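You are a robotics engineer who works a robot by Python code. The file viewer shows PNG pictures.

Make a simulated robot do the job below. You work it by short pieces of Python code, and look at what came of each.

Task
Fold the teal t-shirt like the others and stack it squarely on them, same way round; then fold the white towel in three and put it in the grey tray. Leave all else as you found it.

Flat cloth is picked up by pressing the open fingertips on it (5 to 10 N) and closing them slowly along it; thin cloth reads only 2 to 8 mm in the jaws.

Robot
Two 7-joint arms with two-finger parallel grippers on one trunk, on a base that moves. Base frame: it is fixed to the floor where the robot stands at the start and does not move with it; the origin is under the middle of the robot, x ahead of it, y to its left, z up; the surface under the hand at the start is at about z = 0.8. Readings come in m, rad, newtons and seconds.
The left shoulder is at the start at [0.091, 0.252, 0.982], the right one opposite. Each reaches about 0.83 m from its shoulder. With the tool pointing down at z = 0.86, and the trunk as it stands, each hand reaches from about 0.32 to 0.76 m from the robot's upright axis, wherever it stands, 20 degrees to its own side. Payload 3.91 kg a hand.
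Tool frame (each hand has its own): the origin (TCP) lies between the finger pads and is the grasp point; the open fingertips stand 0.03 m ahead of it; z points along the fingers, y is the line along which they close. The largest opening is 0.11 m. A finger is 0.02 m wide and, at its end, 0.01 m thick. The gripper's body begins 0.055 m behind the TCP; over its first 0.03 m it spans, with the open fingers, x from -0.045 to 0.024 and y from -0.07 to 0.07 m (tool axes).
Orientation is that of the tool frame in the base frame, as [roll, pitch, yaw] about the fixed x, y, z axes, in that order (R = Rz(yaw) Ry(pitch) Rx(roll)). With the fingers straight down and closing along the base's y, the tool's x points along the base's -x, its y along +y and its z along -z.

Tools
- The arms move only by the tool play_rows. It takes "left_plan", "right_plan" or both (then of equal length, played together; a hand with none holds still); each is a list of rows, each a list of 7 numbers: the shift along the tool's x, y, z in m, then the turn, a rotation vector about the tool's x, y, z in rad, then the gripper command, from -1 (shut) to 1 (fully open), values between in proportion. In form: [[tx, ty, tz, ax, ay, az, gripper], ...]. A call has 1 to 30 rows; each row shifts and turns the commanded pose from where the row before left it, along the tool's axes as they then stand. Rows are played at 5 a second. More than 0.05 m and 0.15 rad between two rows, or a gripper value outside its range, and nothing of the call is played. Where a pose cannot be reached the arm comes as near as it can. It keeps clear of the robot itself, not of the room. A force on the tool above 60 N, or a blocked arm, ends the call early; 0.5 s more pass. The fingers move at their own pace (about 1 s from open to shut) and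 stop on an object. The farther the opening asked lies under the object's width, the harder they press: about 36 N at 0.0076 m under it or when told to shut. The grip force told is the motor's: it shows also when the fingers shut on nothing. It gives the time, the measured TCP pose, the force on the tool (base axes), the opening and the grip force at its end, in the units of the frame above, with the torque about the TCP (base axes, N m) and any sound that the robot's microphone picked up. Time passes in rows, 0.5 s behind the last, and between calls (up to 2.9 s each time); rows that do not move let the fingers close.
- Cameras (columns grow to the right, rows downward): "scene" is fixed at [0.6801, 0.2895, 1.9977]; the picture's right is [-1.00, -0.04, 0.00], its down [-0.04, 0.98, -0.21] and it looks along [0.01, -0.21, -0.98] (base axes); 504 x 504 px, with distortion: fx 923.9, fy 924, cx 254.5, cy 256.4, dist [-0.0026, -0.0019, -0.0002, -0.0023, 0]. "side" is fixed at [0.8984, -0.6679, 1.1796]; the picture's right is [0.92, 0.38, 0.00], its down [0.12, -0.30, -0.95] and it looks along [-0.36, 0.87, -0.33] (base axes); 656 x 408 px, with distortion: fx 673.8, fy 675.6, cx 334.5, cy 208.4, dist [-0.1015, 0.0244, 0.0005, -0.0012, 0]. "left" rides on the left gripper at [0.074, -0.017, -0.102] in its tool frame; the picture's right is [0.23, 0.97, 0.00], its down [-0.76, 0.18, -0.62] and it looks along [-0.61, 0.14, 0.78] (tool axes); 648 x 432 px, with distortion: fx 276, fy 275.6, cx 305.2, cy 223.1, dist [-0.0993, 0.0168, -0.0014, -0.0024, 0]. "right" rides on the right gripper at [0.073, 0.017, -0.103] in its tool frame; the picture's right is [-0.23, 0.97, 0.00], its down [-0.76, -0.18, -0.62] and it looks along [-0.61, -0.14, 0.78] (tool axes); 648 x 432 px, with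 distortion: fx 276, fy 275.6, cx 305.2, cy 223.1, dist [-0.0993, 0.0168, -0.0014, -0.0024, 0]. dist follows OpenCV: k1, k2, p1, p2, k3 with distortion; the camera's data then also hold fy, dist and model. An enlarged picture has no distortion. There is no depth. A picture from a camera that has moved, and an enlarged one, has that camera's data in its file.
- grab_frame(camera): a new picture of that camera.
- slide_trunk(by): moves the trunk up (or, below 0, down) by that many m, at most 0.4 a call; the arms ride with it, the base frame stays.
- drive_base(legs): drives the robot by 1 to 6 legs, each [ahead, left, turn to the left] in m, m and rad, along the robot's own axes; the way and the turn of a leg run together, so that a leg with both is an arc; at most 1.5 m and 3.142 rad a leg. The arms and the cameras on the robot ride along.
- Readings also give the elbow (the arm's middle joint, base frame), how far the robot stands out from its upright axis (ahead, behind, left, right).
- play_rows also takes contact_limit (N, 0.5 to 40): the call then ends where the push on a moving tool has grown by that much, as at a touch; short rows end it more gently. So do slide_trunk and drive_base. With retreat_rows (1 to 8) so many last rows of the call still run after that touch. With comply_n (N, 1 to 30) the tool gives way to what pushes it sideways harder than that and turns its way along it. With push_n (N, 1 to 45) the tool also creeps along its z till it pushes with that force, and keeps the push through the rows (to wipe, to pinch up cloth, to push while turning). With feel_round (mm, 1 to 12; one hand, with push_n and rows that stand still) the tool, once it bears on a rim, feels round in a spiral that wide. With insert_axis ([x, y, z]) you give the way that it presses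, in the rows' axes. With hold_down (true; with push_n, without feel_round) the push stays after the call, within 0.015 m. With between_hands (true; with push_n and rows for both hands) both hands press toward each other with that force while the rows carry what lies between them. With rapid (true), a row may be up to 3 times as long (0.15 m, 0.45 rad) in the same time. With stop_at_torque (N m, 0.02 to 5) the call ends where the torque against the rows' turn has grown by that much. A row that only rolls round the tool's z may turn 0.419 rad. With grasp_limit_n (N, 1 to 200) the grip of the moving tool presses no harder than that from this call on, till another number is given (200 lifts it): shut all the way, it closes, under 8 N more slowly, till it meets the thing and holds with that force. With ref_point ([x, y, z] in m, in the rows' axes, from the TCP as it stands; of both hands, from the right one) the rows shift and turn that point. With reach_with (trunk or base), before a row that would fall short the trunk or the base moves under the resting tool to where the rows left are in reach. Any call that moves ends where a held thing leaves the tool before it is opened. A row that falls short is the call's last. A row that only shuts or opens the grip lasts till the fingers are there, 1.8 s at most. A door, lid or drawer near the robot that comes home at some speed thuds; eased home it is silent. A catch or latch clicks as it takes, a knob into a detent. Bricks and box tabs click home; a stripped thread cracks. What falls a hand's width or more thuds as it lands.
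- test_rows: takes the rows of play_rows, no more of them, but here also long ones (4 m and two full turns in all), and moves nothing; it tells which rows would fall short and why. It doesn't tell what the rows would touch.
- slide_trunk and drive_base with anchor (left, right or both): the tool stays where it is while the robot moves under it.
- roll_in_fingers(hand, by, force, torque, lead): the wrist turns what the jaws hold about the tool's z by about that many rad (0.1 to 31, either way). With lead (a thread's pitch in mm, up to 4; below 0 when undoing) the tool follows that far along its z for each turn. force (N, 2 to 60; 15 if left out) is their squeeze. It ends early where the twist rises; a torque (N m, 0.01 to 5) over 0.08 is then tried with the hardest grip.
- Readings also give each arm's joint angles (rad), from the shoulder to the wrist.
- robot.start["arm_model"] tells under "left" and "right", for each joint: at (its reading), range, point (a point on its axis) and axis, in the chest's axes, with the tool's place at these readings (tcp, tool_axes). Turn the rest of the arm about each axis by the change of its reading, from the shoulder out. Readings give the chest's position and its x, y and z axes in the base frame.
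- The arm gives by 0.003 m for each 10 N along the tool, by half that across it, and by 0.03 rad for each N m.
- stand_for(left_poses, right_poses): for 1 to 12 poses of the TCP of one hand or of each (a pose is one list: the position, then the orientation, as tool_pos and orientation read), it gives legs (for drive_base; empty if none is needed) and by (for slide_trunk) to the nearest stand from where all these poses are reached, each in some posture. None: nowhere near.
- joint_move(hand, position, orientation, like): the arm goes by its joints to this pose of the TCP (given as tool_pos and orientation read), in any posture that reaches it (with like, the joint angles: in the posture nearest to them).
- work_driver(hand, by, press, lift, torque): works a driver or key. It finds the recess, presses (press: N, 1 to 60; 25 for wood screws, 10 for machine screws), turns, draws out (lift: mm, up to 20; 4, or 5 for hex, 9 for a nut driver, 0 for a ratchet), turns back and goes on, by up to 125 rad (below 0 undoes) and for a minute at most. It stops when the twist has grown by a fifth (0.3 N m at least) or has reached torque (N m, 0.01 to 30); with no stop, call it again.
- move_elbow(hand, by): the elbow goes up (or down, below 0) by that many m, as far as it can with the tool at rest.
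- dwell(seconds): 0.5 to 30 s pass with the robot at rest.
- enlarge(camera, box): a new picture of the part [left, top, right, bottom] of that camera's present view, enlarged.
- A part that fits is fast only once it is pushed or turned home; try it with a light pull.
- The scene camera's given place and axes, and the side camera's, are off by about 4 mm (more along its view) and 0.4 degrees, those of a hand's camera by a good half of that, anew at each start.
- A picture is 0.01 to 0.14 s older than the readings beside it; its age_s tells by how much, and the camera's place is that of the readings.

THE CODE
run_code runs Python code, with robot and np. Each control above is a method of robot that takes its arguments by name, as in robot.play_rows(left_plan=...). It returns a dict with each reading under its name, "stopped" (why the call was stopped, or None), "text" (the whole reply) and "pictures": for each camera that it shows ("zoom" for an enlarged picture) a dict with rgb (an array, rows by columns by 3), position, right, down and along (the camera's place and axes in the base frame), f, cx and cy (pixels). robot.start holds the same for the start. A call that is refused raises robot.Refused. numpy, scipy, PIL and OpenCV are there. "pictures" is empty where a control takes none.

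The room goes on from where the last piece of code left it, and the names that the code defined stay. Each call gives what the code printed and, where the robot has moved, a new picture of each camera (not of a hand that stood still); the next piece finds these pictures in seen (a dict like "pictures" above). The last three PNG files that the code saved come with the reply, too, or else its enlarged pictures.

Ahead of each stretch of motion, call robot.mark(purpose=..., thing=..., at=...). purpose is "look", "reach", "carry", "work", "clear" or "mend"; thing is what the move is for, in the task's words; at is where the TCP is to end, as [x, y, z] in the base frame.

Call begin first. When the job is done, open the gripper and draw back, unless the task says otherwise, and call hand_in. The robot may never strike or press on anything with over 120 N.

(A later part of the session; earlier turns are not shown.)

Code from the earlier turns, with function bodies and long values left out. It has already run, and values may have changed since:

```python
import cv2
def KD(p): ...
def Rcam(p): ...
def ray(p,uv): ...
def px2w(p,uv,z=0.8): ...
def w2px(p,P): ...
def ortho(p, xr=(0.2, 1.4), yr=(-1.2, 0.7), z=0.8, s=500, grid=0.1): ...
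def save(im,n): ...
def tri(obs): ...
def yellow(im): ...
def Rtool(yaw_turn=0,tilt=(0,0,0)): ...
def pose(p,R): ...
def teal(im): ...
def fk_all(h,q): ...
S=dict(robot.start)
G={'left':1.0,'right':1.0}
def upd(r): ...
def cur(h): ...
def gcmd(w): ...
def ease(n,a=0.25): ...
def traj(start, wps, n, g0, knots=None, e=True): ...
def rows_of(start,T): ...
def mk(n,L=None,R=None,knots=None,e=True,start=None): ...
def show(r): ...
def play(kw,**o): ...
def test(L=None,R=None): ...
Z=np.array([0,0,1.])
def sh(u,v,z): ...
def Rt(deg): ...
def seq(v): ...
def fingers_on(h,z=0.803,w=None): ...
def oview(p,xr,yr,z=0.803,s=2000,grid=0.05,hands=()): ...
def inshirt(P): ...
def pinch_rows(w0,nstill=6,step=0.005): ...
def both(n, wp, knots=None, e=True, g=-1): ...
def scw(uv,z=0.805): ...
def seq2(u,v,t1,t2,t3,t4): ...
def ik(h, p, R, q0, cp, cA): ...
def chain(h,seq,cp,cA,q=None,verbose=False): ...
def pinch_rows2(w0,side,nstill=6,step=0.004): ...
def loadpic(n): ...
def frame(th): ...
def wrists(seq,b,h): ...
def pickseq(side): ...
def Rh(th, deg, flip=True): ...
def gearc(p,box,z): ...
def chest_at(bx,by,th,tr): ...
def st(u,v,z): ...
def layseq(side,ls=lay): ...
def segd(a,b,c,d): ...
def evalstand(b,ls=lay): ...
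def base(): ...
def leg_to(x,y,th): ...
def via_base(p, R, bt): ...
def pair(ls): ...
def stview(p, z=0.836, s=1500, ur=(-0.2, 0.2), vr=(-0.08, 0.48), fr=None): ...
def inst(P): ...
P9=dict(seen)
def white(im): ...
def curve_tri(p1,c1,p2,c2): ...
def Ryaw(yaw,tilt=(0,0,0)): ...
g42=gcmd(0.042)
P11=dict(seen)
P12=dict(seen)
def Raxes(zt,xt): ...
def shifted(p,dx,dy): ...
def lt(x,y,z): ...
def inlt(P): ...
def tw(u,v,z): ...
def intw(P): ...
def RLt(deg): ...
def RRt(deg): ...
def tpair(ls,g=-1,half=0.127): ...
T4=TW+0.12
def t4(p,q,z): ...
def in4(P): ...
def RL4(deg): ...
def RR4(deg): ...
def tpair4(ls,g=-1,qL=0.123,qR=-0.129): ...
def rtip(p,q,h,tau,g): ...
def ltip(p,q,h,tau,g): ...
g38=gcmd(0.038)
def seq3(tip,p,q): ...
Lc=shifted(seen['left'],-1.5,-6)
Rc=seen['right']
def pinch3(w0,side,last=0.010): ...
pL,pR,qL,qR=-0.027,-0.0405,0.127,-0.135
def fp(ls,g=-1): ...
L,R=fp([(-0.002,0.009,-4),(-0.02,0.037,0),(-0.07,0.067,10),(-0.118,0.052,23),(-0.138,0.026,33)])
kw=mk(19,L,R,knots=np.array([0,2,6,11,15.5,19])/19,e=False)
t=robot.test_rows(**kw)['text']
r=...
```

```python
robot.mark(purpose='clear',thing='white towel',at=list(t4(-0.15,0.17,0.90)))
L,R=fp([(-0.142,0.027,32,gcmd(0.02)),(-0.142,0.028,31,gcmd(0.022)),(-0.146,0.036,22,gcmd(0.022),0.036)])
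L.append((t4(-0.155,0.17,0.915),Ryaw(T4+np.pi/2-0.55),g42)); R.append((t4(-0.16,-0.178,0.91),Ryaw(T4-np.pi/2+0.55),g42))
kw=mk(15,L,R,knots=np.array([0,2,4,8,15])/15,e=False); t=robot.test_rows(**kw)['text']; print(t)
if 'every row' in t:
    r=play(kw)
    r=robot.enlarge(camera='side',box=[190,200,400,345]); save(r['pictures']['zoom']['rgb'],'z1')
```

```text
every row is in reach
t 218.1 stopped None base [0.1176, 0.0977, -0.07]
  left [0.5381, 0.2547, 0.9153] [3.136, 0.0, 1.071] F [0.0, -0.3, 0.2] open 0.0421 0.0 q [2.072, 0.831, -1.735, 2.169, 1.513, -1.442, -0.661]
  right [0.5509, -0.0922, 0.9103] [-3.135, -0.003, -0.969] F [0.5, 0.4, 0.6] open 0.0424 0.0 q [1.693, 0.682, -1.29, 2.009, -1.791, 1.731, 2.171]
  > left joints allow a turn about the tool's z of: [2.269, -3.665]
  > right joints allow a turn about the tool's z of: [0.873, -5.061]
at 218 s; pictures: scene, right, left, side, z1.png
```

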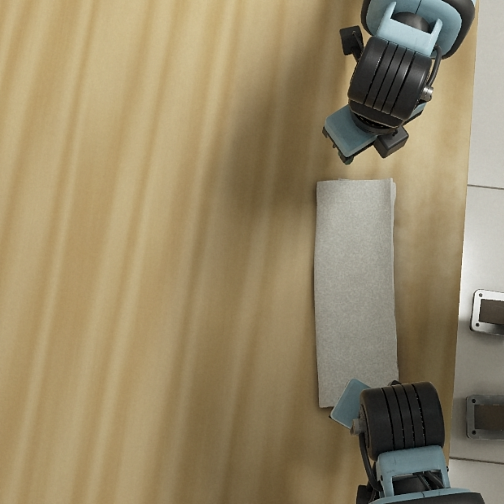

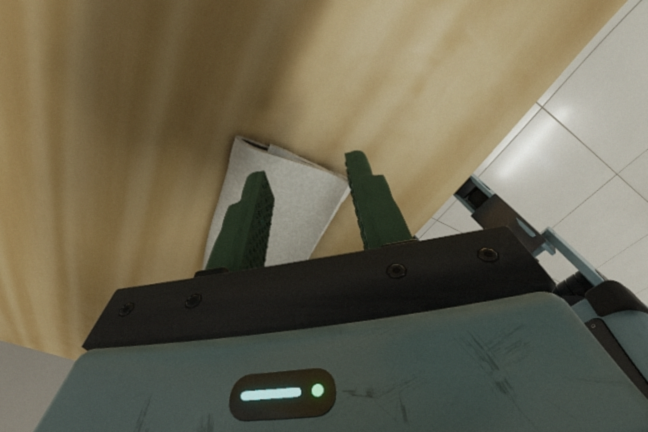

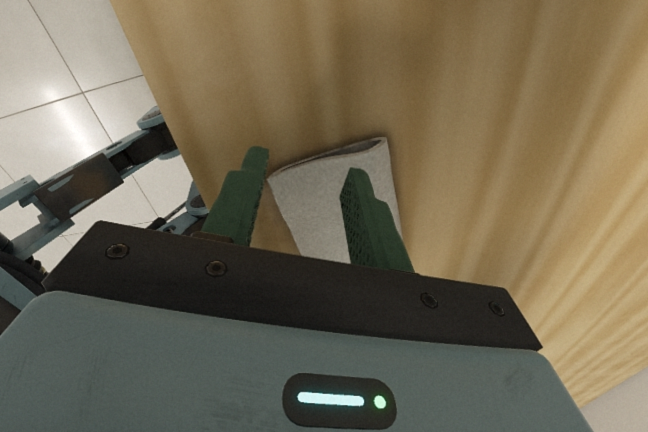

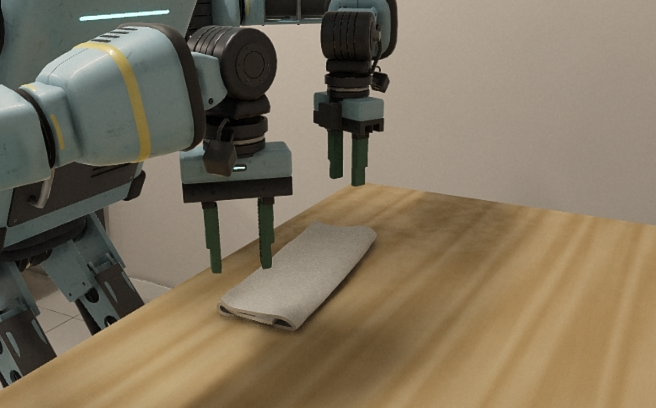

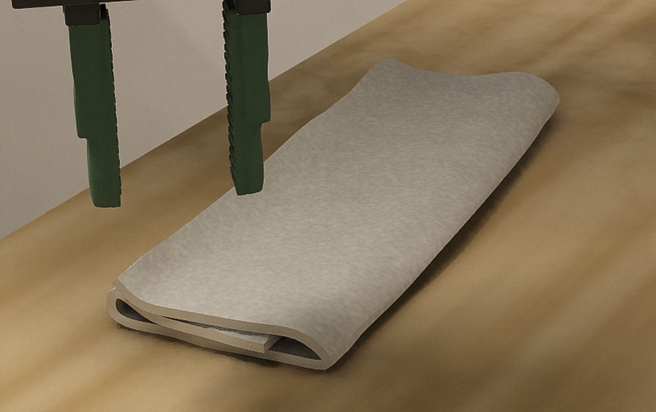

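```python
P22=dict(seen); sc=seen['scene']
print('far',in4(scw([(317,182),(315,295),(319,407)],0.812)).tolist(),'near',in4(scw([(396,180),(395,290),(398,378)],0.812)).tolist())
print('left cam',in4(px2w(shifted(seen['left'],-1.5,-6),[(387,138),(268,179)],0.819)).tolist(),'right cam',in4(px2w(seen['right'],[(236,137),(349,184)],0.814)).tolist())
p=seen['side']
for uv in [(145,175),(103,215),(118,265),(147,312),(165,100),(200,10)]:
    d=ray(p,[uv])[0]; o=p['position']; print(uv,[intw(o+d*(y-o[1])/d[1])[0].round(3).tolist() for y in (0.17,0.21,0.25)])
# tray rim from three views
for z in (0.84,0.85,0.86):
    print(z,'P11',px2w(P11['zl'],[(438,135),(470,101),(364,400),(520,388),(535,378),(647,225)],z)[:,:2].round(3).tolist())
    print('   P12',px2w(P12['right'],[(68,115),(76,126),(146,157),(156,150),(198,5),(74,5)],z)[:,:2].round(3).tolist())
    print('   P9',px2w(P9['left'],[(395,8),(410,22),(620,153),(640,148)],z)[:,:2].round(3).tolist())
```

```text
far [[-0.1073, -0.1532, 0.812], [-0.1009, -0.0003, 0.812], [-0.1025, 0.1438, 0.812]] near [[-0.213, -0.1549, 0.812], [-0.2054, -0.0057, 0.812], [-0.2044, 0.1083, 0.812]]
left cam [[-0.0982, 0.1442, 0.819], [-0.1976, 0.1393, 0.819]] right cam [[-0.1112, -0.1597, 0.814], [-0.2077, -0.1494, 0.814]]
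(145, 175) [[0.098, 0.079, 0.881], [0.063, 0.117, 0.866], [0.028, 0.154, 0.852]]
(103, 215) [[0.001, 0.072, 0.799], [-0.039, 0.11, 0.781], [-0.078, 0.147, 0.763]]
(118, 265) [[0.021, 0.074, 0.71], [-0.017, 0.111, 0.688], [-0.056, 0.148, 0.666]]
(147, 312) [[0.074, 0.077, 0.63], [0.038, 0.115, 0.604], [0.001, 0.152, 0.578]]
(165, 100) [[0.149, 0.083, 1.005], [0.116, 0.12, 0.996], [0.084, 0.158, 0.988]]
(200, 10) [[0.221, 0.088, 1.138], [0.191, 0.126, 1.136], [0.162, 0.164, 1.134]]
0.84 P11 [[0.806, -0.767], [0.825, -0.748], [0.777, -1.112], [0.971, -1.155], [0.983, -1.139], [1.007, -0.921]]
   P12 [[0.996, -0.77], [0.979, -0.75], [0.821, -0.737], [0.801, -0.764], [0.773, -1.069], [0.979, -0.987]]
   P9 [[0.8, -0.745], [0.794, -0.764], [0.77, -1.115], [0.785, -1.138]]
0.85 P11 [[0.799, -0.762], [0.817, -0.744], [0.771, -1.097], [0.959, -1.138], [0.971, -1.122], [0.994, -0.912]]
   P12 [[0.989, -0.776], [0.973, -0.757], [0.817, -0.744], [0.798, -0.771], [0.77, -1.07], [0.972, -0.99]]
   P9 [[0.798, -0.742], [0.793, -0.761], [0.77, -1.101], [0.784, -1.123]]
0.86 P11 [[0.792, -0.757], [0.809, -0.739], [0.765, -1.081], [0.947, -1.122], [0.958, -1.106], [0.98, -0.902]]
   P12 [[0.982, -0.782], [0.966, -0.764], [0.813, -0.751], [0.794, -0.777], [0.767, -1.071], [0.966, -0.992]]
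   P9 [[0.797, -0.74], [0.792, -0.758], [0.77, -1.087], [0.784, -1.108]]
at 218 s; pictures: none, as the robot has not moved
```

```python
print('feet',intw(px2w(sc,[(472,292),(468,437)],0.03)).tolist())
T5=T4-0.025; U5,V5=frame(T5); O5=t4(-0.155,-0.006,0)
def t5(p,q,z): return O5+p*U5+q*V5+z*Z
def in5(P): P=np.atleast_2d(P); return np.c_[(P-O5)@U5,(P-O5)@V5,P[:,2]].round(4)
g56=gcmd(0.056); R5=Ryaw(T5)
def ends(q,z,g): return (t5(0,q,z+0.005),R5,g),(t5(0,-q,z),R5,g)
sq=[ends(0.109,0.87,g56),ends(0.109,0.836,g56),ends(0.089,0.836,-1),ends(0.089,0.95,-1)]
test([s[0] for s in sq],[s[1] for s in sq])
robot.mark(purpose='reach',thing='white towel',at=list(t5(0,0.109,0.842)))
r=play(mk(9,[sq[0][0]],[sq[0][1]]))
```

```text
feet [[0.1167, -0.1602, 0.03], [0.1063, 0.1483, 0.03]]
every row is in reach
t 220.5 stopped None base [0.1176, 0.0977, -0.07]
  left [0.5449, 0.188, 0.8743] [-3.138, -0.003, 0.024] F [-0.1, -0.1, 0.1] open 0.0551 0.1 q [2.012, 0.599, -1.791, 2.035, 1.449, -1.377, -1.597]
  right [0.55, -0.0301, 0.8694] [-3.14, 0.0, 0.021] F [0.0, -0.1, 0.2] open 0.0564 0.1 q [1.709, 0.52, -1.442, 1.922, -1.845, 1.632, 1.286]
  > left joints allow a turn about the tool's z of: [1.396, -4.538]
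  > right joints allow a turn about the tool's z of: [1.745, -4.189]
at 221 s; pictures: scene, right, left, side
```

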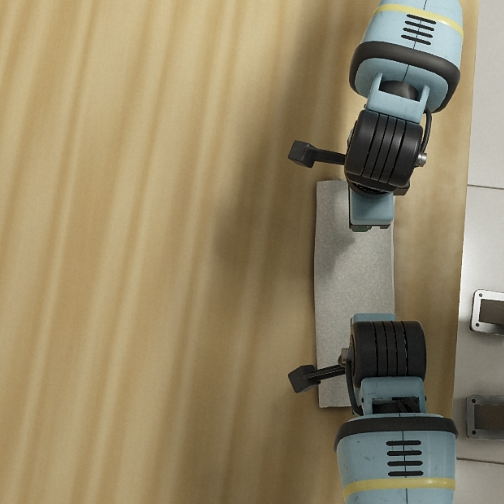

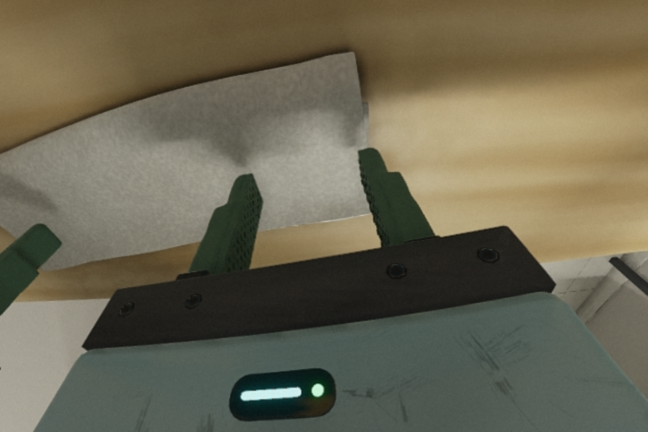

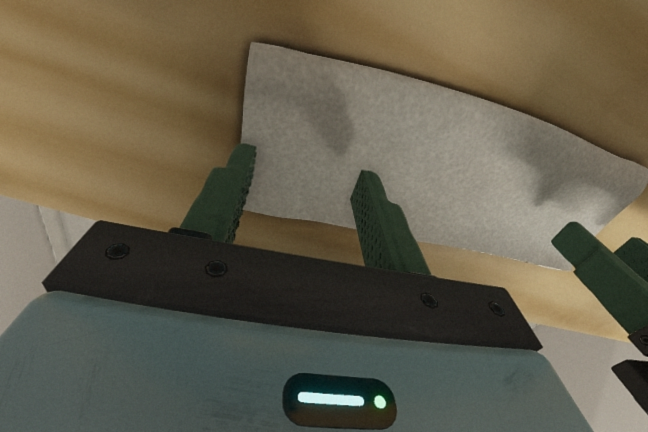

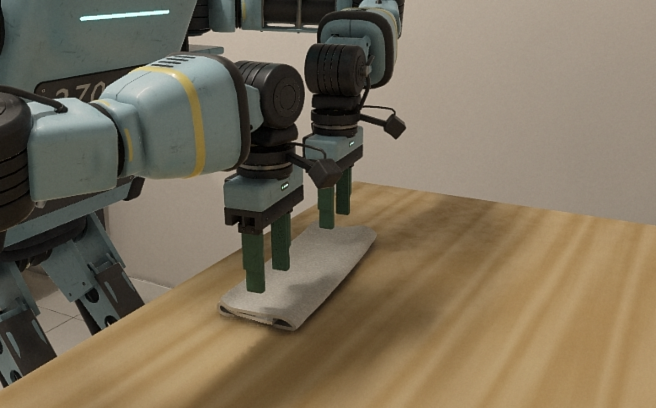

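```python
for c in ['scene','side','left','right']:
    r=robot.grab_frame(camera=c); globals()['P_'+c]=r['pictures'][c]
print(r['text'][:1500])
from PIL import Image
Image.fromarray(np.vstack([P_left['rgb'],P_right['rgb']])).save('/tmp/h.png')
Image.fromarray(P_scene['rgb']).resize((1008,1008)).save('/tmp/s.png')
Image.fromarray(P_side['rgb']).save('/tmp/d.png')
```

```text
taken
at 221 s; pictures: h.png, s.png, d.png
```

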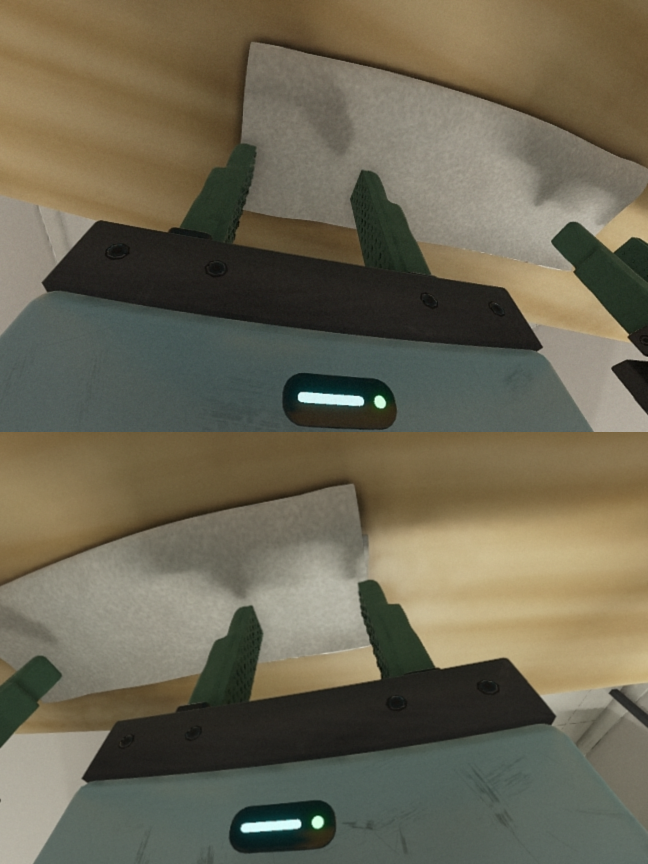

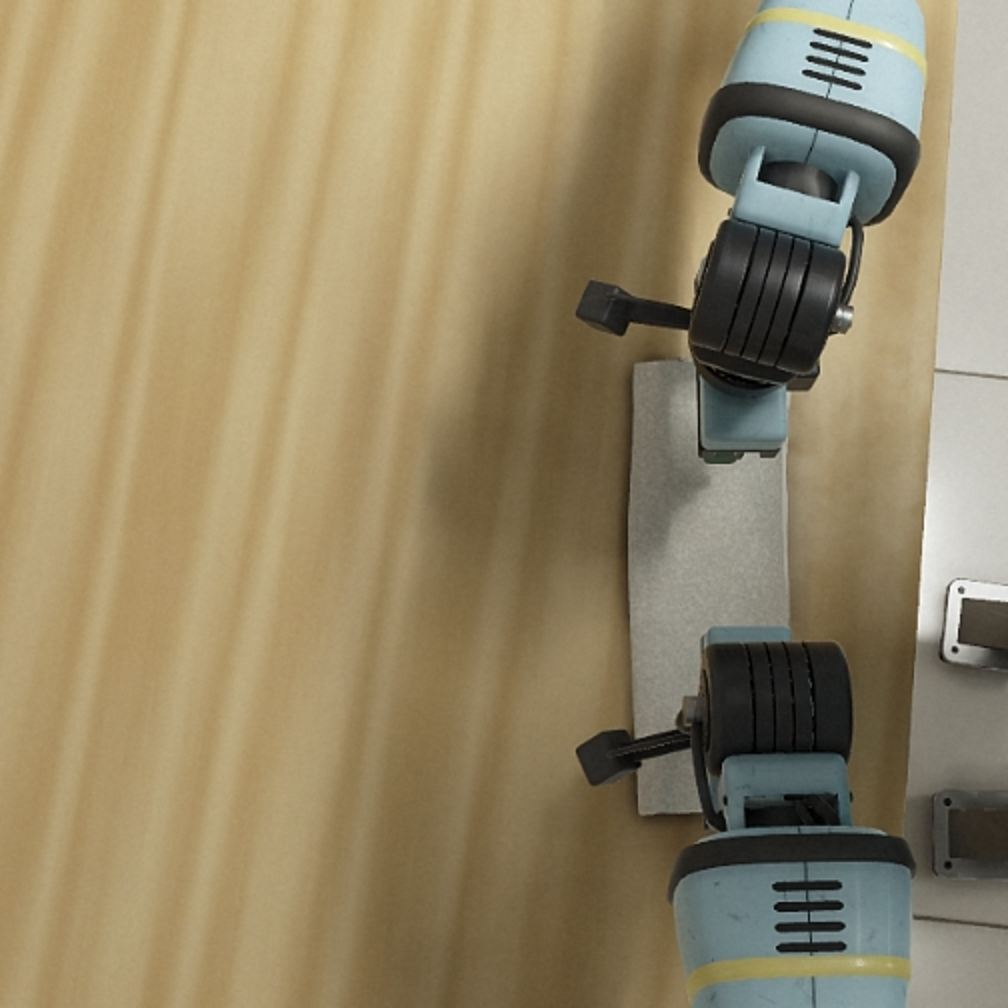

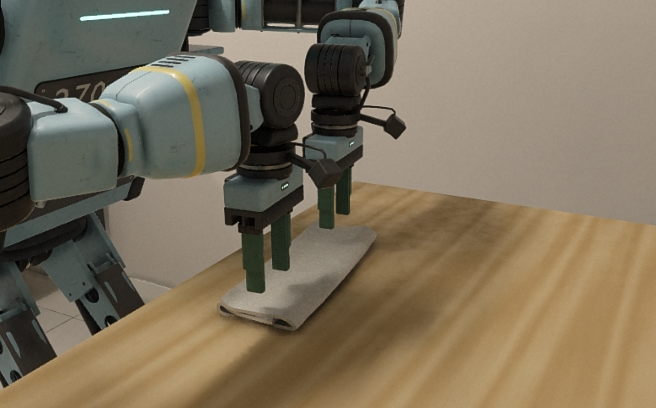

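```python
a=oview(shifted(P_left,-1.5,-6),(0.46,0.64),(0.08,0.28),z=0.818,s=2500,hands=['left'])
b=oview(P_right,(0.46,0.64),(-0.12,0.08),z=0.818,s=2500,hands=['right'])
save(np.hstack([a,b]),'land')
z=robot.enlarge(camera='side',box=[190,190,400,350])
Image.fromarray(z['pictures']['zoom']['rgb']).save('/tmp/z.png')
print(S['left_tool_pos'],S['right_tool_pos'],G)
```

```text
[0.5449, 0.188, 0.8743] [0.55, -0.0301, 0.8694] {'left': 0.0181818181818183, 'right': 0.0181818181818183}
at 221 s; pictures: land.png, z.png
```

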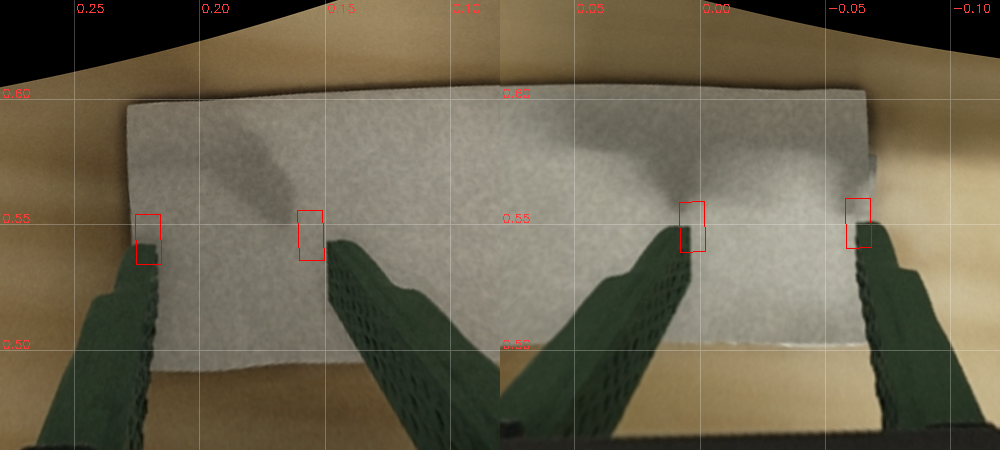

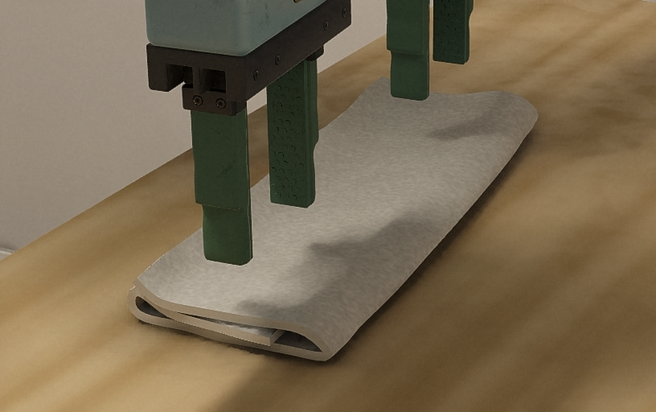

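```python
robot.mark(purpose='reach',thing='white towel',at=[float(v) for v in t5(0,-0.089,0.836)])
L,R=ends(0.109,0.846,g56)
r=play(mk(4,[L],[R]))
pl=pinch3(0.056,+1,last=0.020); pr=pinch3(0.056,-1,last=0.020)
pl[-4][1]=0.002; pr[-4][1]=-0.002
print(np.round(np.array(pl)[:,[1,6]],3).T)
r=play(dict(left_plan=pl,right_plan=pr),push_n=8.5)
```

```text
t 221.8 stopped None base [0.1176, 0.0977, -0.07]
  left [0.5448, 0.1889, 0.8503] [-3.141, 0.005, 0.026] F [0.0, -0.1, 0.1] open 0.0551 0.1 q [1.967, 0.597, -1.812, 2.014, 1.403, -1.344, -1.606]
  right [0.551, -0.0292, 0.8457] [-3.14, -0.002, 0.028] F [0.6, 0.0, 0.1] open 0.0564 0.0 q [1.674, 0.515, -1.466, 1.897, -1.89, 1.597, 1.264]
  > left joints allow a turn about the tool's z of: [1.396, -4.887]
  > right joints allow a turn about the tool's z of: [1.92, -4.189]
[[ 0.     0.     0.     0.     0.     0.002  0.002  0.002  0.002  0.002
   0.002  0.002  0.002  0.002  0.002  0.     0.     0.   ]
 [ 0.018  0.018  0.018  0.018  0.018 -0.055 -0.127 -0.2   -0.273 -0.345
  -0.418 -0.491 -0.564 -0.636 -1.    -1.    -1.    -1.   ]]
t 225.7 stopped None base [0.1176, 0.0977, -0.07]
  left [0.5452, 0.1694, 0.8422] [-3.141, 0.005, 0.025] F [-0.1, 2.0, 10.0] open 0.0108 34.2 q [1.941, 0.534, -1.805, 1.969, 1.391, -1.344, -1.585]
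  right [0.5502, -0.0095, 0.8384] [3.138, -0.005, 0.026] F [0.8, -1.6, 6.0] open 0.0124 33.2 q [1.662, 0.456, -1.477, 1.864, -1.915, 1.599, 1.293]
  > left joints allow a turn about the tool's z of: [1.396, -4.887]
  > right joints allow a turn about the tool's z of: [1.92, -4.363]
at 226 s; pictures: scene, right, left, side
```

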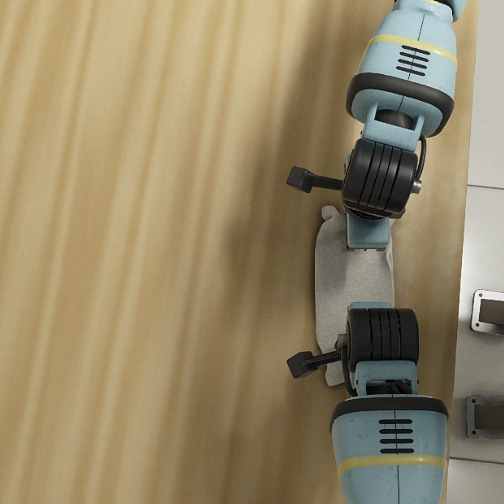

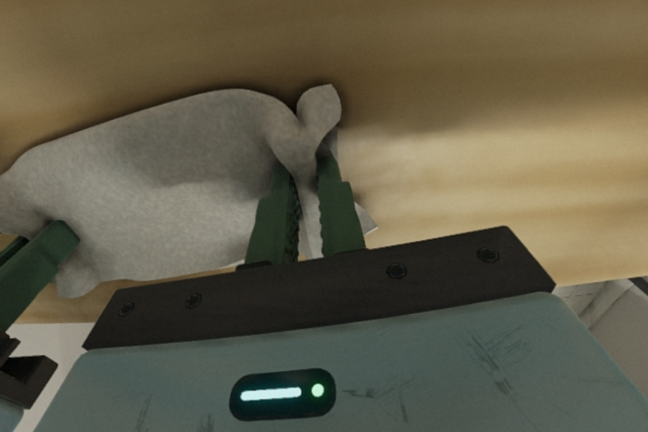

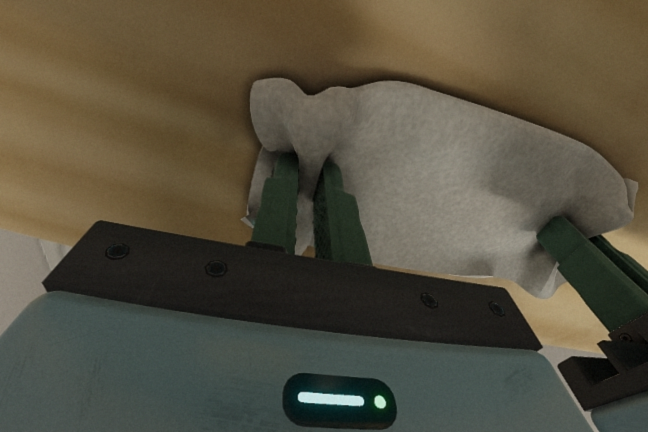

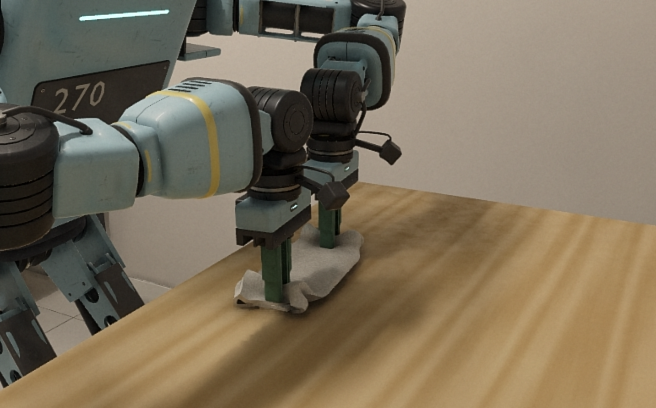

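```python
z=robot.enlarge(camera='side',box=[215,220,385,330])
Image.fromarray(z['pictures']['zoom']['rgb']).save('/tmp/z.png')
z1=robot.enlarge(camera='left',box=[200,60,440,270]); z2=robot.enlarge(camera='right',box=[200,60,440,270])
Image.fromarray(z1['pictures']['zoom']['rgb']).save('/tmp/z1.png');Image.fromarray(z2['pictures']['zoom']['rgb']).save('/tmp/z2.png')
```

```text
at 226 s; pictures: z.png, z1.png, z2.png
```

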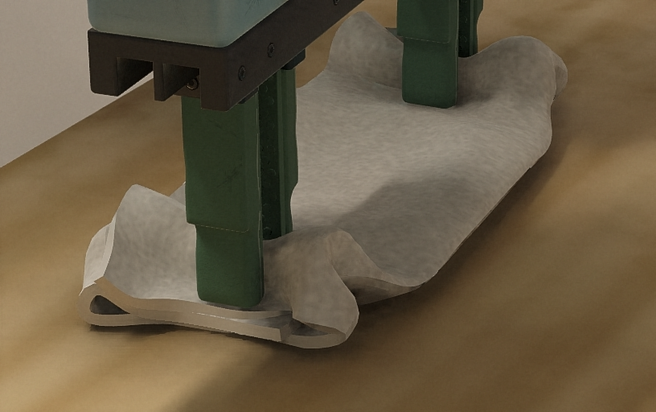

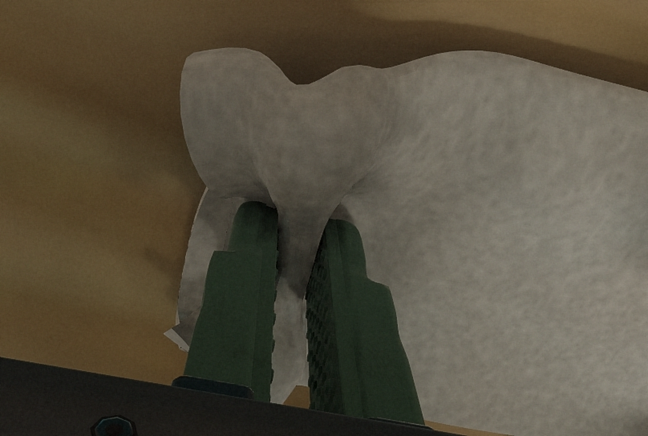

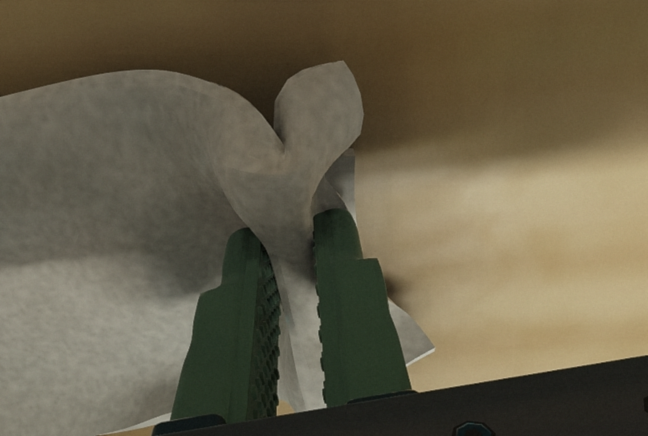

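```python
robot.mark(purpose='carry',thing='white towel',at=[float(v) for v in t5(0,-0.090,0.89)])
L,R=ends(0.090,0.885,-1)
r=play(mk(6,[L],[R]))
z=robot.enlarge(camera='side',box=[190,170,410,340])
Image.fromarray(z['pictures']['zoom']['rgb']).save('/tmp/z.png')
```

```text
t 227.5 stopped None base [0.1176, 0.0977, -0.07]
  left [0.545, 0.1691, 0.8871] [3.14, -0.004, 0.025] F [0.1, -0.1, -0.1] open 0.0105 33.0 q [2.009, 0.553, -1.744, 2.018, 1.468, -1.412, -1.574]
  right [0.5502, -0.0105, 0.8818] [-3.142, 0.007, 0.026] F [-0.2, 0.5, -0.2] open 0.0122 32.5 q [1.721, 0.461, -1.419, 1.897, -1.826, 1.67, 1.309]
  > left joints allow a turn about the tool's z of: [1.396, -4.538]
  > right joints allow a turn about the tool's z of: [1.745, -4.363]
at 227 s; pictures: scene, right, left, side, z.png
```

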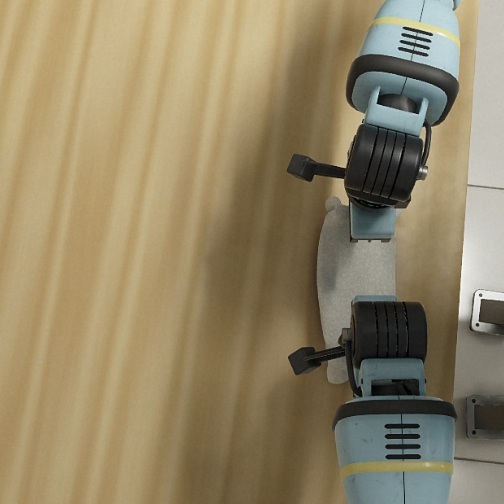

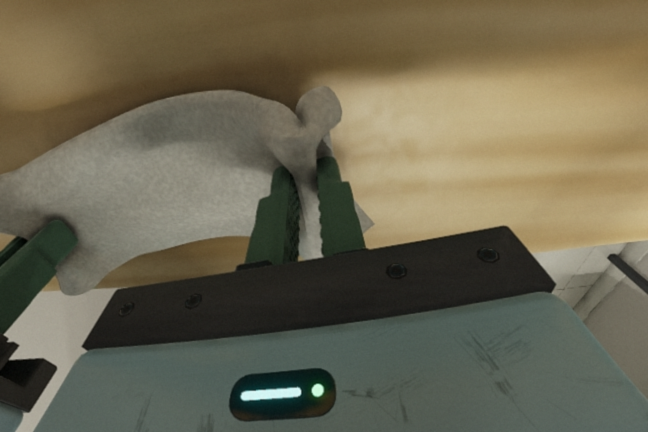

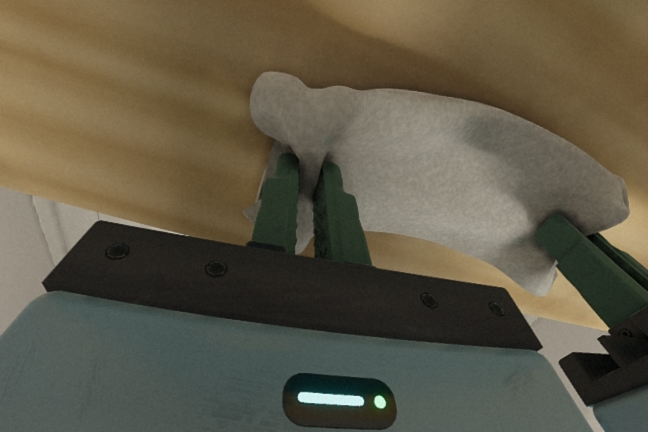

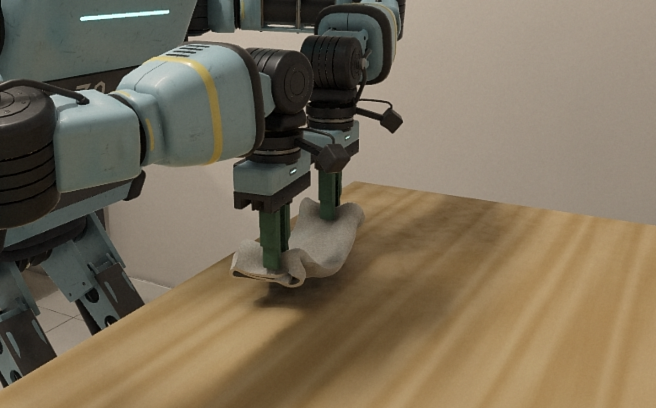

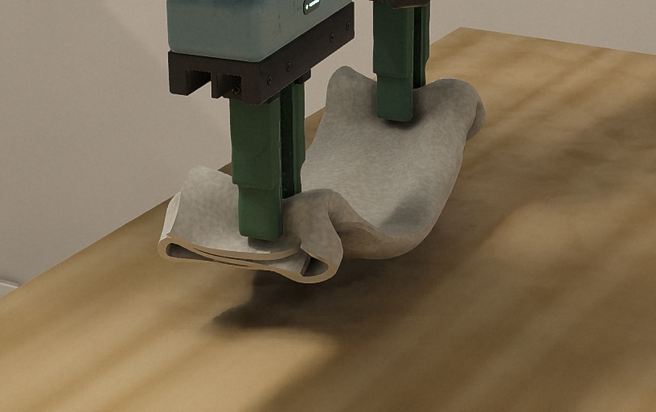

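```python
print({k:S[k] for k in S if 'stands' in k or 'elbow' in k or 'trunk' in k or 'chest' in k})
TT=-0.073; UT=np.array([np.cos(TT),np.sin(TT),0]); VT=np.array([-np.sin(TT),np.cos(TT),0]); CT=np.array([0.882,-0.94,0])
def tt(p,q,z): return CT+p*UT+q*VT+z*Z
def RT(deg): return Ryaw(TT,-np.radians(deg)*VT)
def tip2tcp(p,R): return p-R.apply([0,0,0.03])
for bx in (0.177,0.2):
  bt=(bx,-0.885-(bx-0.177)*0.073,TT)
  for deg in (0,5,10,15,20):
    Ls=[];Rs=[]
    for (p,q,z,d) in ((-0.24,0.09,0.96,0),(-0.02,0.09,0.92,deg),(0,0.09,0.812,deg),(0,0.11,0.812,deg)):
        for lst,s in((Ls,1),(Rs,-1)):
            P,R_=via_base(tip2tcp(tt(p,s*q,z),RT(d)),RT(d),bt); lst.append((P,R_,-1))
    print('bx',bx,'lean',deg); test(Ls,Rs)
```

```text
{'left_elbow': [0.506, 0.4708, 1.1279], 'right_elbow': [0.452, -0.3018, 1.0491], 'trunk travel left (down, up)': [-0.404, 0.111], 'stands out': [0.54, 0.29, 0.47, 0.44], 'chest position': [0.1626, 0.0925, 1.1495], 'chest axes': [[0.8934, -0.0614, -0.4451], [0.0686, 0.9976, 0.0], [0.4441, -0.0305, 0.8955]]}
bx 0.177 lean 0
left hand would fall short: row 2, 3, 4 (row 2: the arm is stretched; short by 0.004 m and 0.0 rad; the last pose is in reach with the trunk moved by -0.1 m; with reach_with the robot looks for a place from which the rows are in reach)
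right hand would fall short: row 3, 4 (row 3: the arm is stretched; short by 0.104 m and 0.0 rad; the last pose is in reach with the trunk moved by -0.1 m; with reach_with the robot looks for a place from which the rows are in reach)
bx 0.177 lean 5
left hand would fall short: row 3, 4 (row 3: the arm is stretched; short by 0.037 m and 0.0 rad; the last pose is in reach with the trunk moved by -0.05 m; with reach_with the robot looks for a place from which the rows are in reach)
right hand would fall short: row 3, 4 (row 3: the arm is stretched; short by 0.032 m and 0.0 rad; the last pose is in reach with the trunk moved by -0.05 m; with reach_with the robot looks for a place from which the rows are in reach)
bx 0.177 lean 10
every row is in reach
bx 0.177 lean 15
every row is in reach
bx 0.177 lean 20
every row is in reach
bx 0.2 lean 0
left hand would fall short: row 3, 4 (row 3: the arm is stretched; short by 0.025 m and 0.0 rad; the last pose is in reach with the trunk moved by -0.05 m; with reach_with the robot looks for a place from which the rows are in reach)
right hand would fall short: row 3, 4 (row 3: the arm is stretched; short by 0.019 m and 0.0 rad; the last pose is in reach with the trunk moved by -0.05 m; with reach_with the robot looks for a place from which the rows are in reach)
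bx 0.2 lean 5
every row is in reach
bx 0.2 lean 10
every row is in reach
bx 0.2 lean 15
every row is in reach
bx 0.2 lean 20
every row is in reach
at 227 s; pictures: scene, side
```

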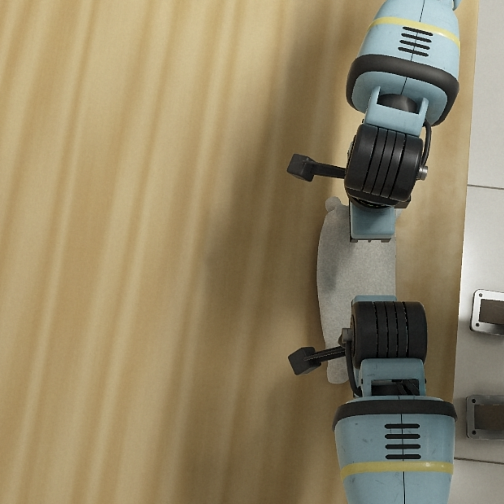

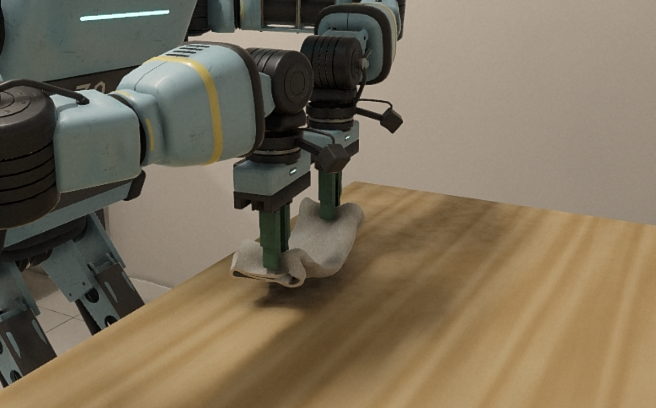

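```python
bt=(0.18,-0.885,TT)
robot.mark(purpose='carry',thing='white towel',at=[float(v) for v in tt(0,-0.09,0.845)])
def tends(p,q,z,d,g,dq=0.0):
    return (tip2tcp(tt(p,dq+q,z+0.004),RT(d)),RT(d),g),(tip2tcp(tt(p,dq-q,z),RT(d)),RT(d),g)
L,R=tends(-0.22,0.091,0.965,8,-1)
L=via_base(L[0],L[1],bt)+(-1,); R=via_base(R[0],R[1],bt)+(-1,)
print(L[0],R[0]); test([L],[R])
r=play(mk(7,[L],[R]))
print(S['left_elbow'],S['right_elbow'],leg_to(*bt))
```

```text
[0.60250045 0.15126284 0.99870804] [ 0.58977085 -0.03029145  0.99470804]
every row is in reach
t 229.3 stopped None base [0.1176, 0.0977, -0.07]
  left [0.6031, 0.1513, 0.9985] [-3.14, -0.138, -0.069] F [-0.2, 0.0, 0.2] open 0.0103 33.3 q [2.196, 0.497, -1.62, 1.88, 1.578, -1.531, -1.761]
  right [0.5893, -0.0304, 0.9945] [-3.136, -0.141, -0.068] F [-0.1, 0.2, 0.1] open 0.0119 31.7 q [1.965, 0.499, -1.358, 1.897, -1.71, 1.73, 1.367]
  > left joints allow a turn about the tool's z of: [1.222, -4.712]
  > right joints allow a turn about the tool's z of: [1.571, -4.363]
[0.5089, 0.454, 1.1871] [0.459, -0.3151, 1.1249] [0.1309800184943981, -0.9759289342750358, -0.002999999999999989]
at 229 s; pictures: scene, right, left, side
```

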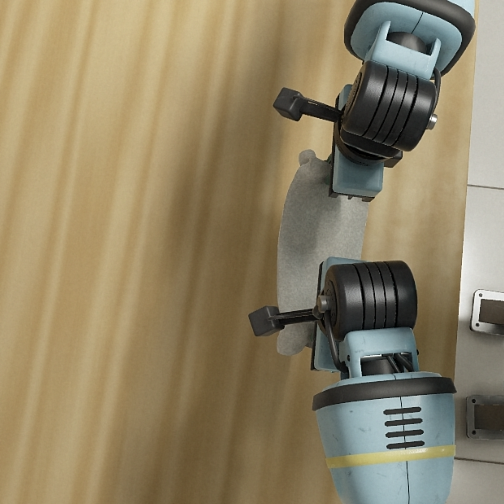

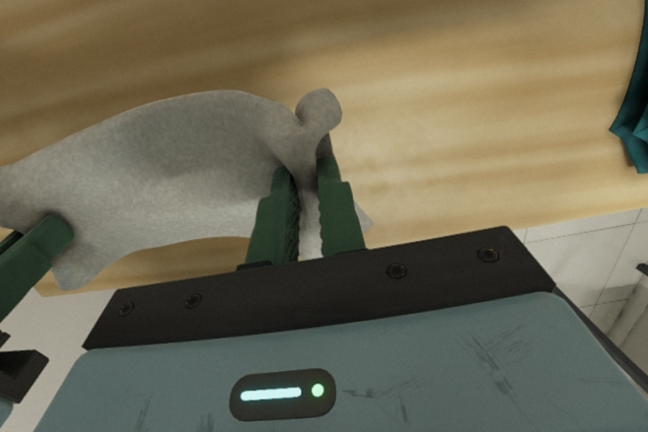

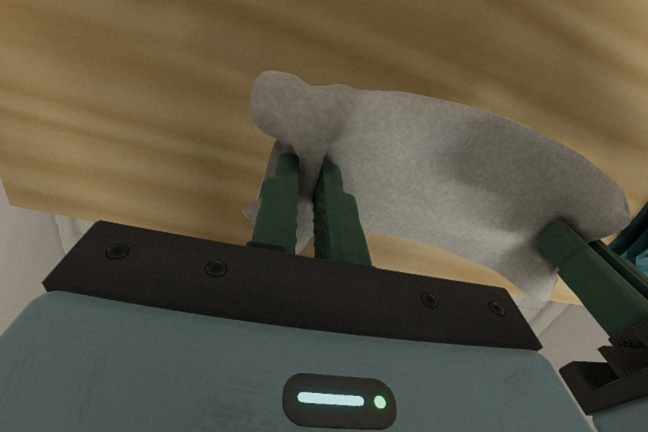

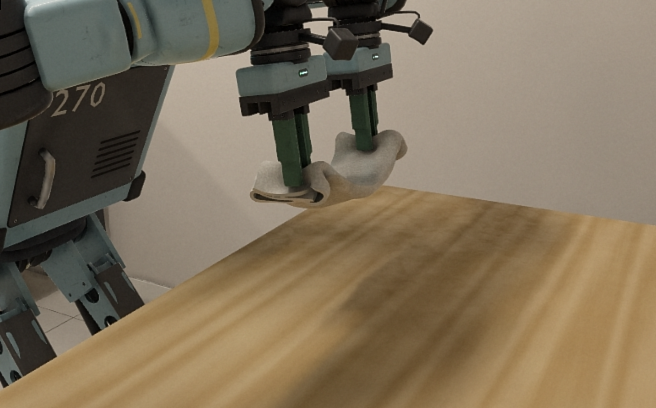

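```python
r=upd(robot.drive_base(legs=[leg_to(*bt)])); show(r); print(S['left_elbow'],S['right_elbow'],S['stands out'])
```

```text
t 242.3 stopped stopped in leg 1: the robot was blocked (the scanner: something stands in the base's way); the commanded pose is now the measured one base [0.1849, -0.8818, -0.067]
  left [0.6673, -0.8242, 0.9982] [-3.14, -0.138, -0.067] F [0.1, 0.2, -0.1] open 0.0103 32.7 q [2.196, 0.497, -1.621, 1.88, 1.578, -1.529, -1.761]
  right [0.6541, -1.0054, 0.9944] [-3.138, -0.141, -0.065] F [0.2, 0.7, 0.1] open 0.0119 32.4 q [1.963, 0.499, -1.358, 1.897, -1.712, 1.73, 1.367]
  > stops so far: 1
  > stopped in leg 1: the robot was blocked (the scanner: something stands in the base's way); the commanded pose is now the measured one
[0.5729, -0.522, 1.187] [0.5251, -1.29, 1.1249] [0.56, 0.29, 0.45, 0.45]
at 242 s; pictures: scene, right, left, side
```

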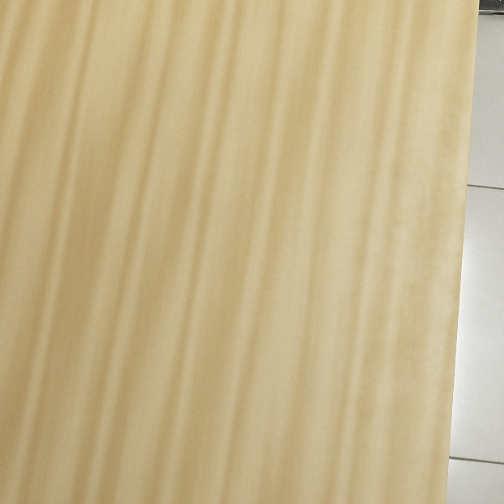

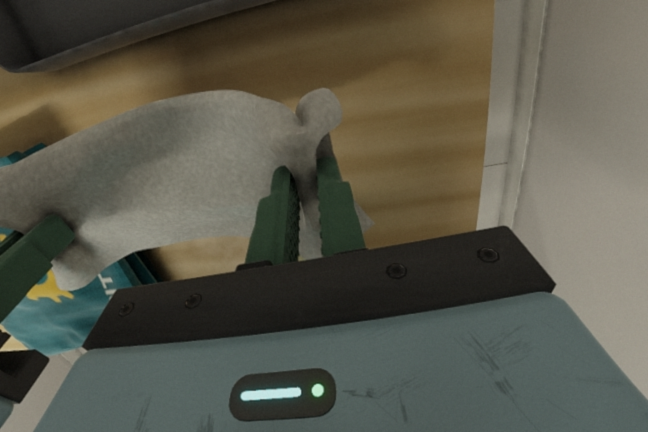

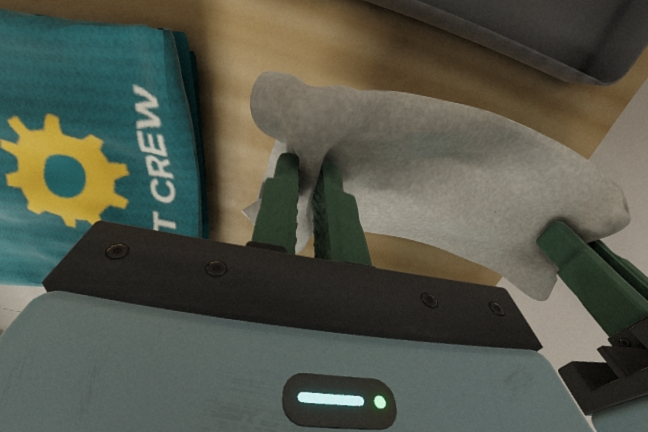

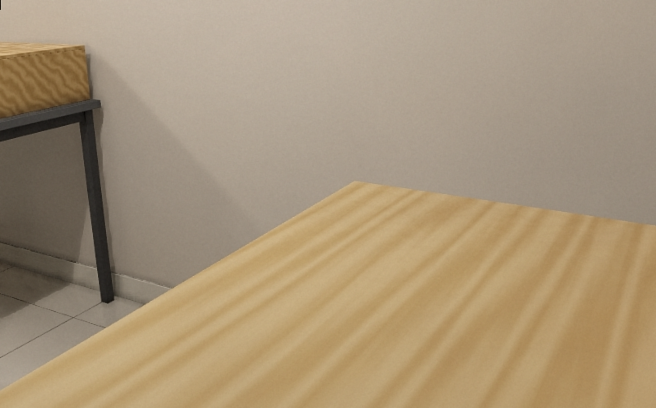

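```python
PL=shifted(seen['left'],-1.5,-6); PR=seen['right']
a=ortho(PL,(0.6,0.9),(-1.2,-0.65),z=0.85,s=1600,grid=0.05); b=ortho(PR,(0.6,0.9),(-1.2,-0.65),z=0.85,s=1600,grid=0.05)
def drawtray(o,xr,yr,s):
    c=np.array([tt(p,q,0) for p,q in((-.0975,-.195),(-.0975,.195),(.0975,.195),(.0975,-.195))])
    cv2.polylines(o,[np.c_[(yr[1]-c[:,1])*s,(xr[1]-c[:,0])*s].astype(np.int32)],True,(0,255,0),1); return o
save(np.vstack([drawtray(a,(0.6,0.9),(-1.2,-0.65),1600),drawtray(b,(0.6,0.9),(-1.2,-0.65),1600)]),'tray')
Ls=[];Rs=[]
for (p,q,z,d) in ((-0.05,0.091,0.95,12),(0,0.091,0.90,12),(0,0.09,0.812,12),(0,0.11,0.812,12),(0,0.11,0.90,12)):
    L,R=tends(p,q,z,d,-1); Ls.append(L); Rs.append(R)
test(Ls,Rs)
```

```text
every row is in reach
at 242 s; pictures: scene, side, tray.png
```

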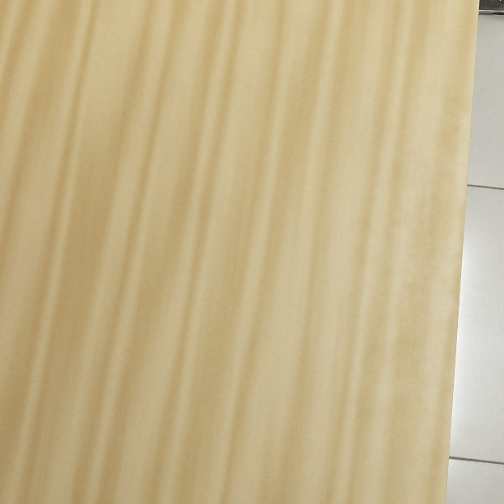

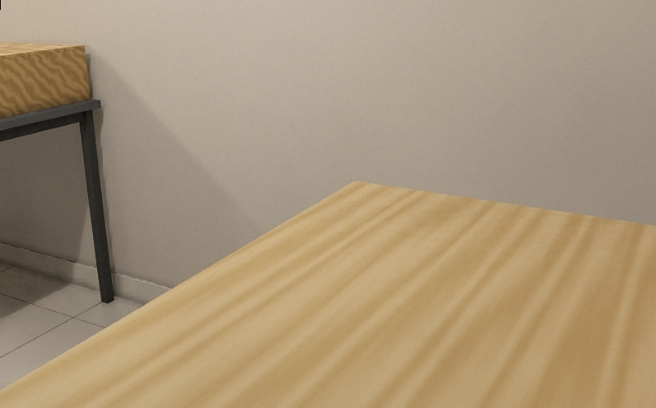

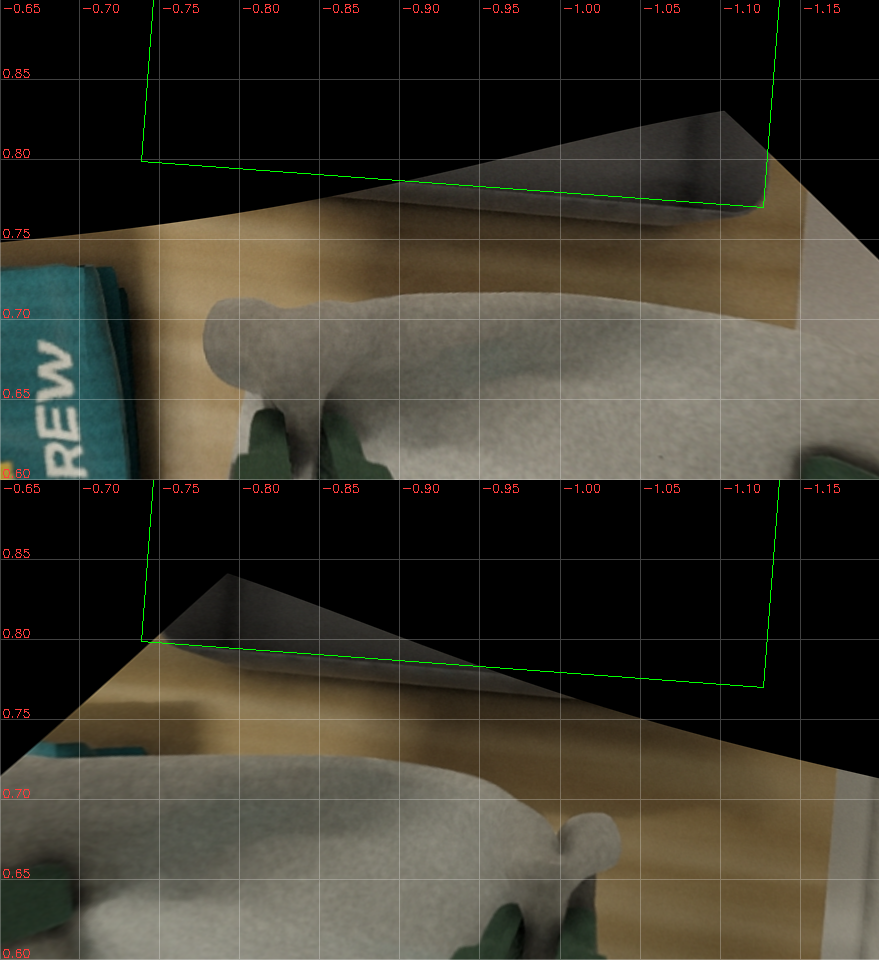

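```python
L1,R1=tends(-0.10,0.091,0.955,11,-1); L2,R2=tends(-0.002,0.091,0.905,12,-1)
r=play(mk(10,[L1,L2],[R1,R2]))
print(S['left_elbow'],S['right_elbow'])
```

```text
t 244.7 stopped None base [0.1849, -0.8818, -0.067]
  left [0.8807, -0.8482, 0.938] [3.142, -0.206, -0.075] F [0.2, 0.1, 0.4] open 0.0103 32.8 q [2.023, 0.073, -1.618, 0.745, 1.47, -1.368, -2.463]
  right [0.8671, -1.0306, 0.9346] [-3.14, -0.211, -0.07] F [0.2, 0.7, 0.1] open 0.0119 32.2 q [1.936, 0.154, -1.414, 0.84, -1.868, 1.447, 0.686]
  > left joints allow a turn about the tool's z of: [0.524, -5.411]
  > right joints allow a turn about the tool's z of: [2.269, -3.665]
  > stops so far: 1
[0.594, -0.6608, 1.1361] [0.5588, -1.18, 1.1129]
at 245 s; pictures: scene, right, left, side
```

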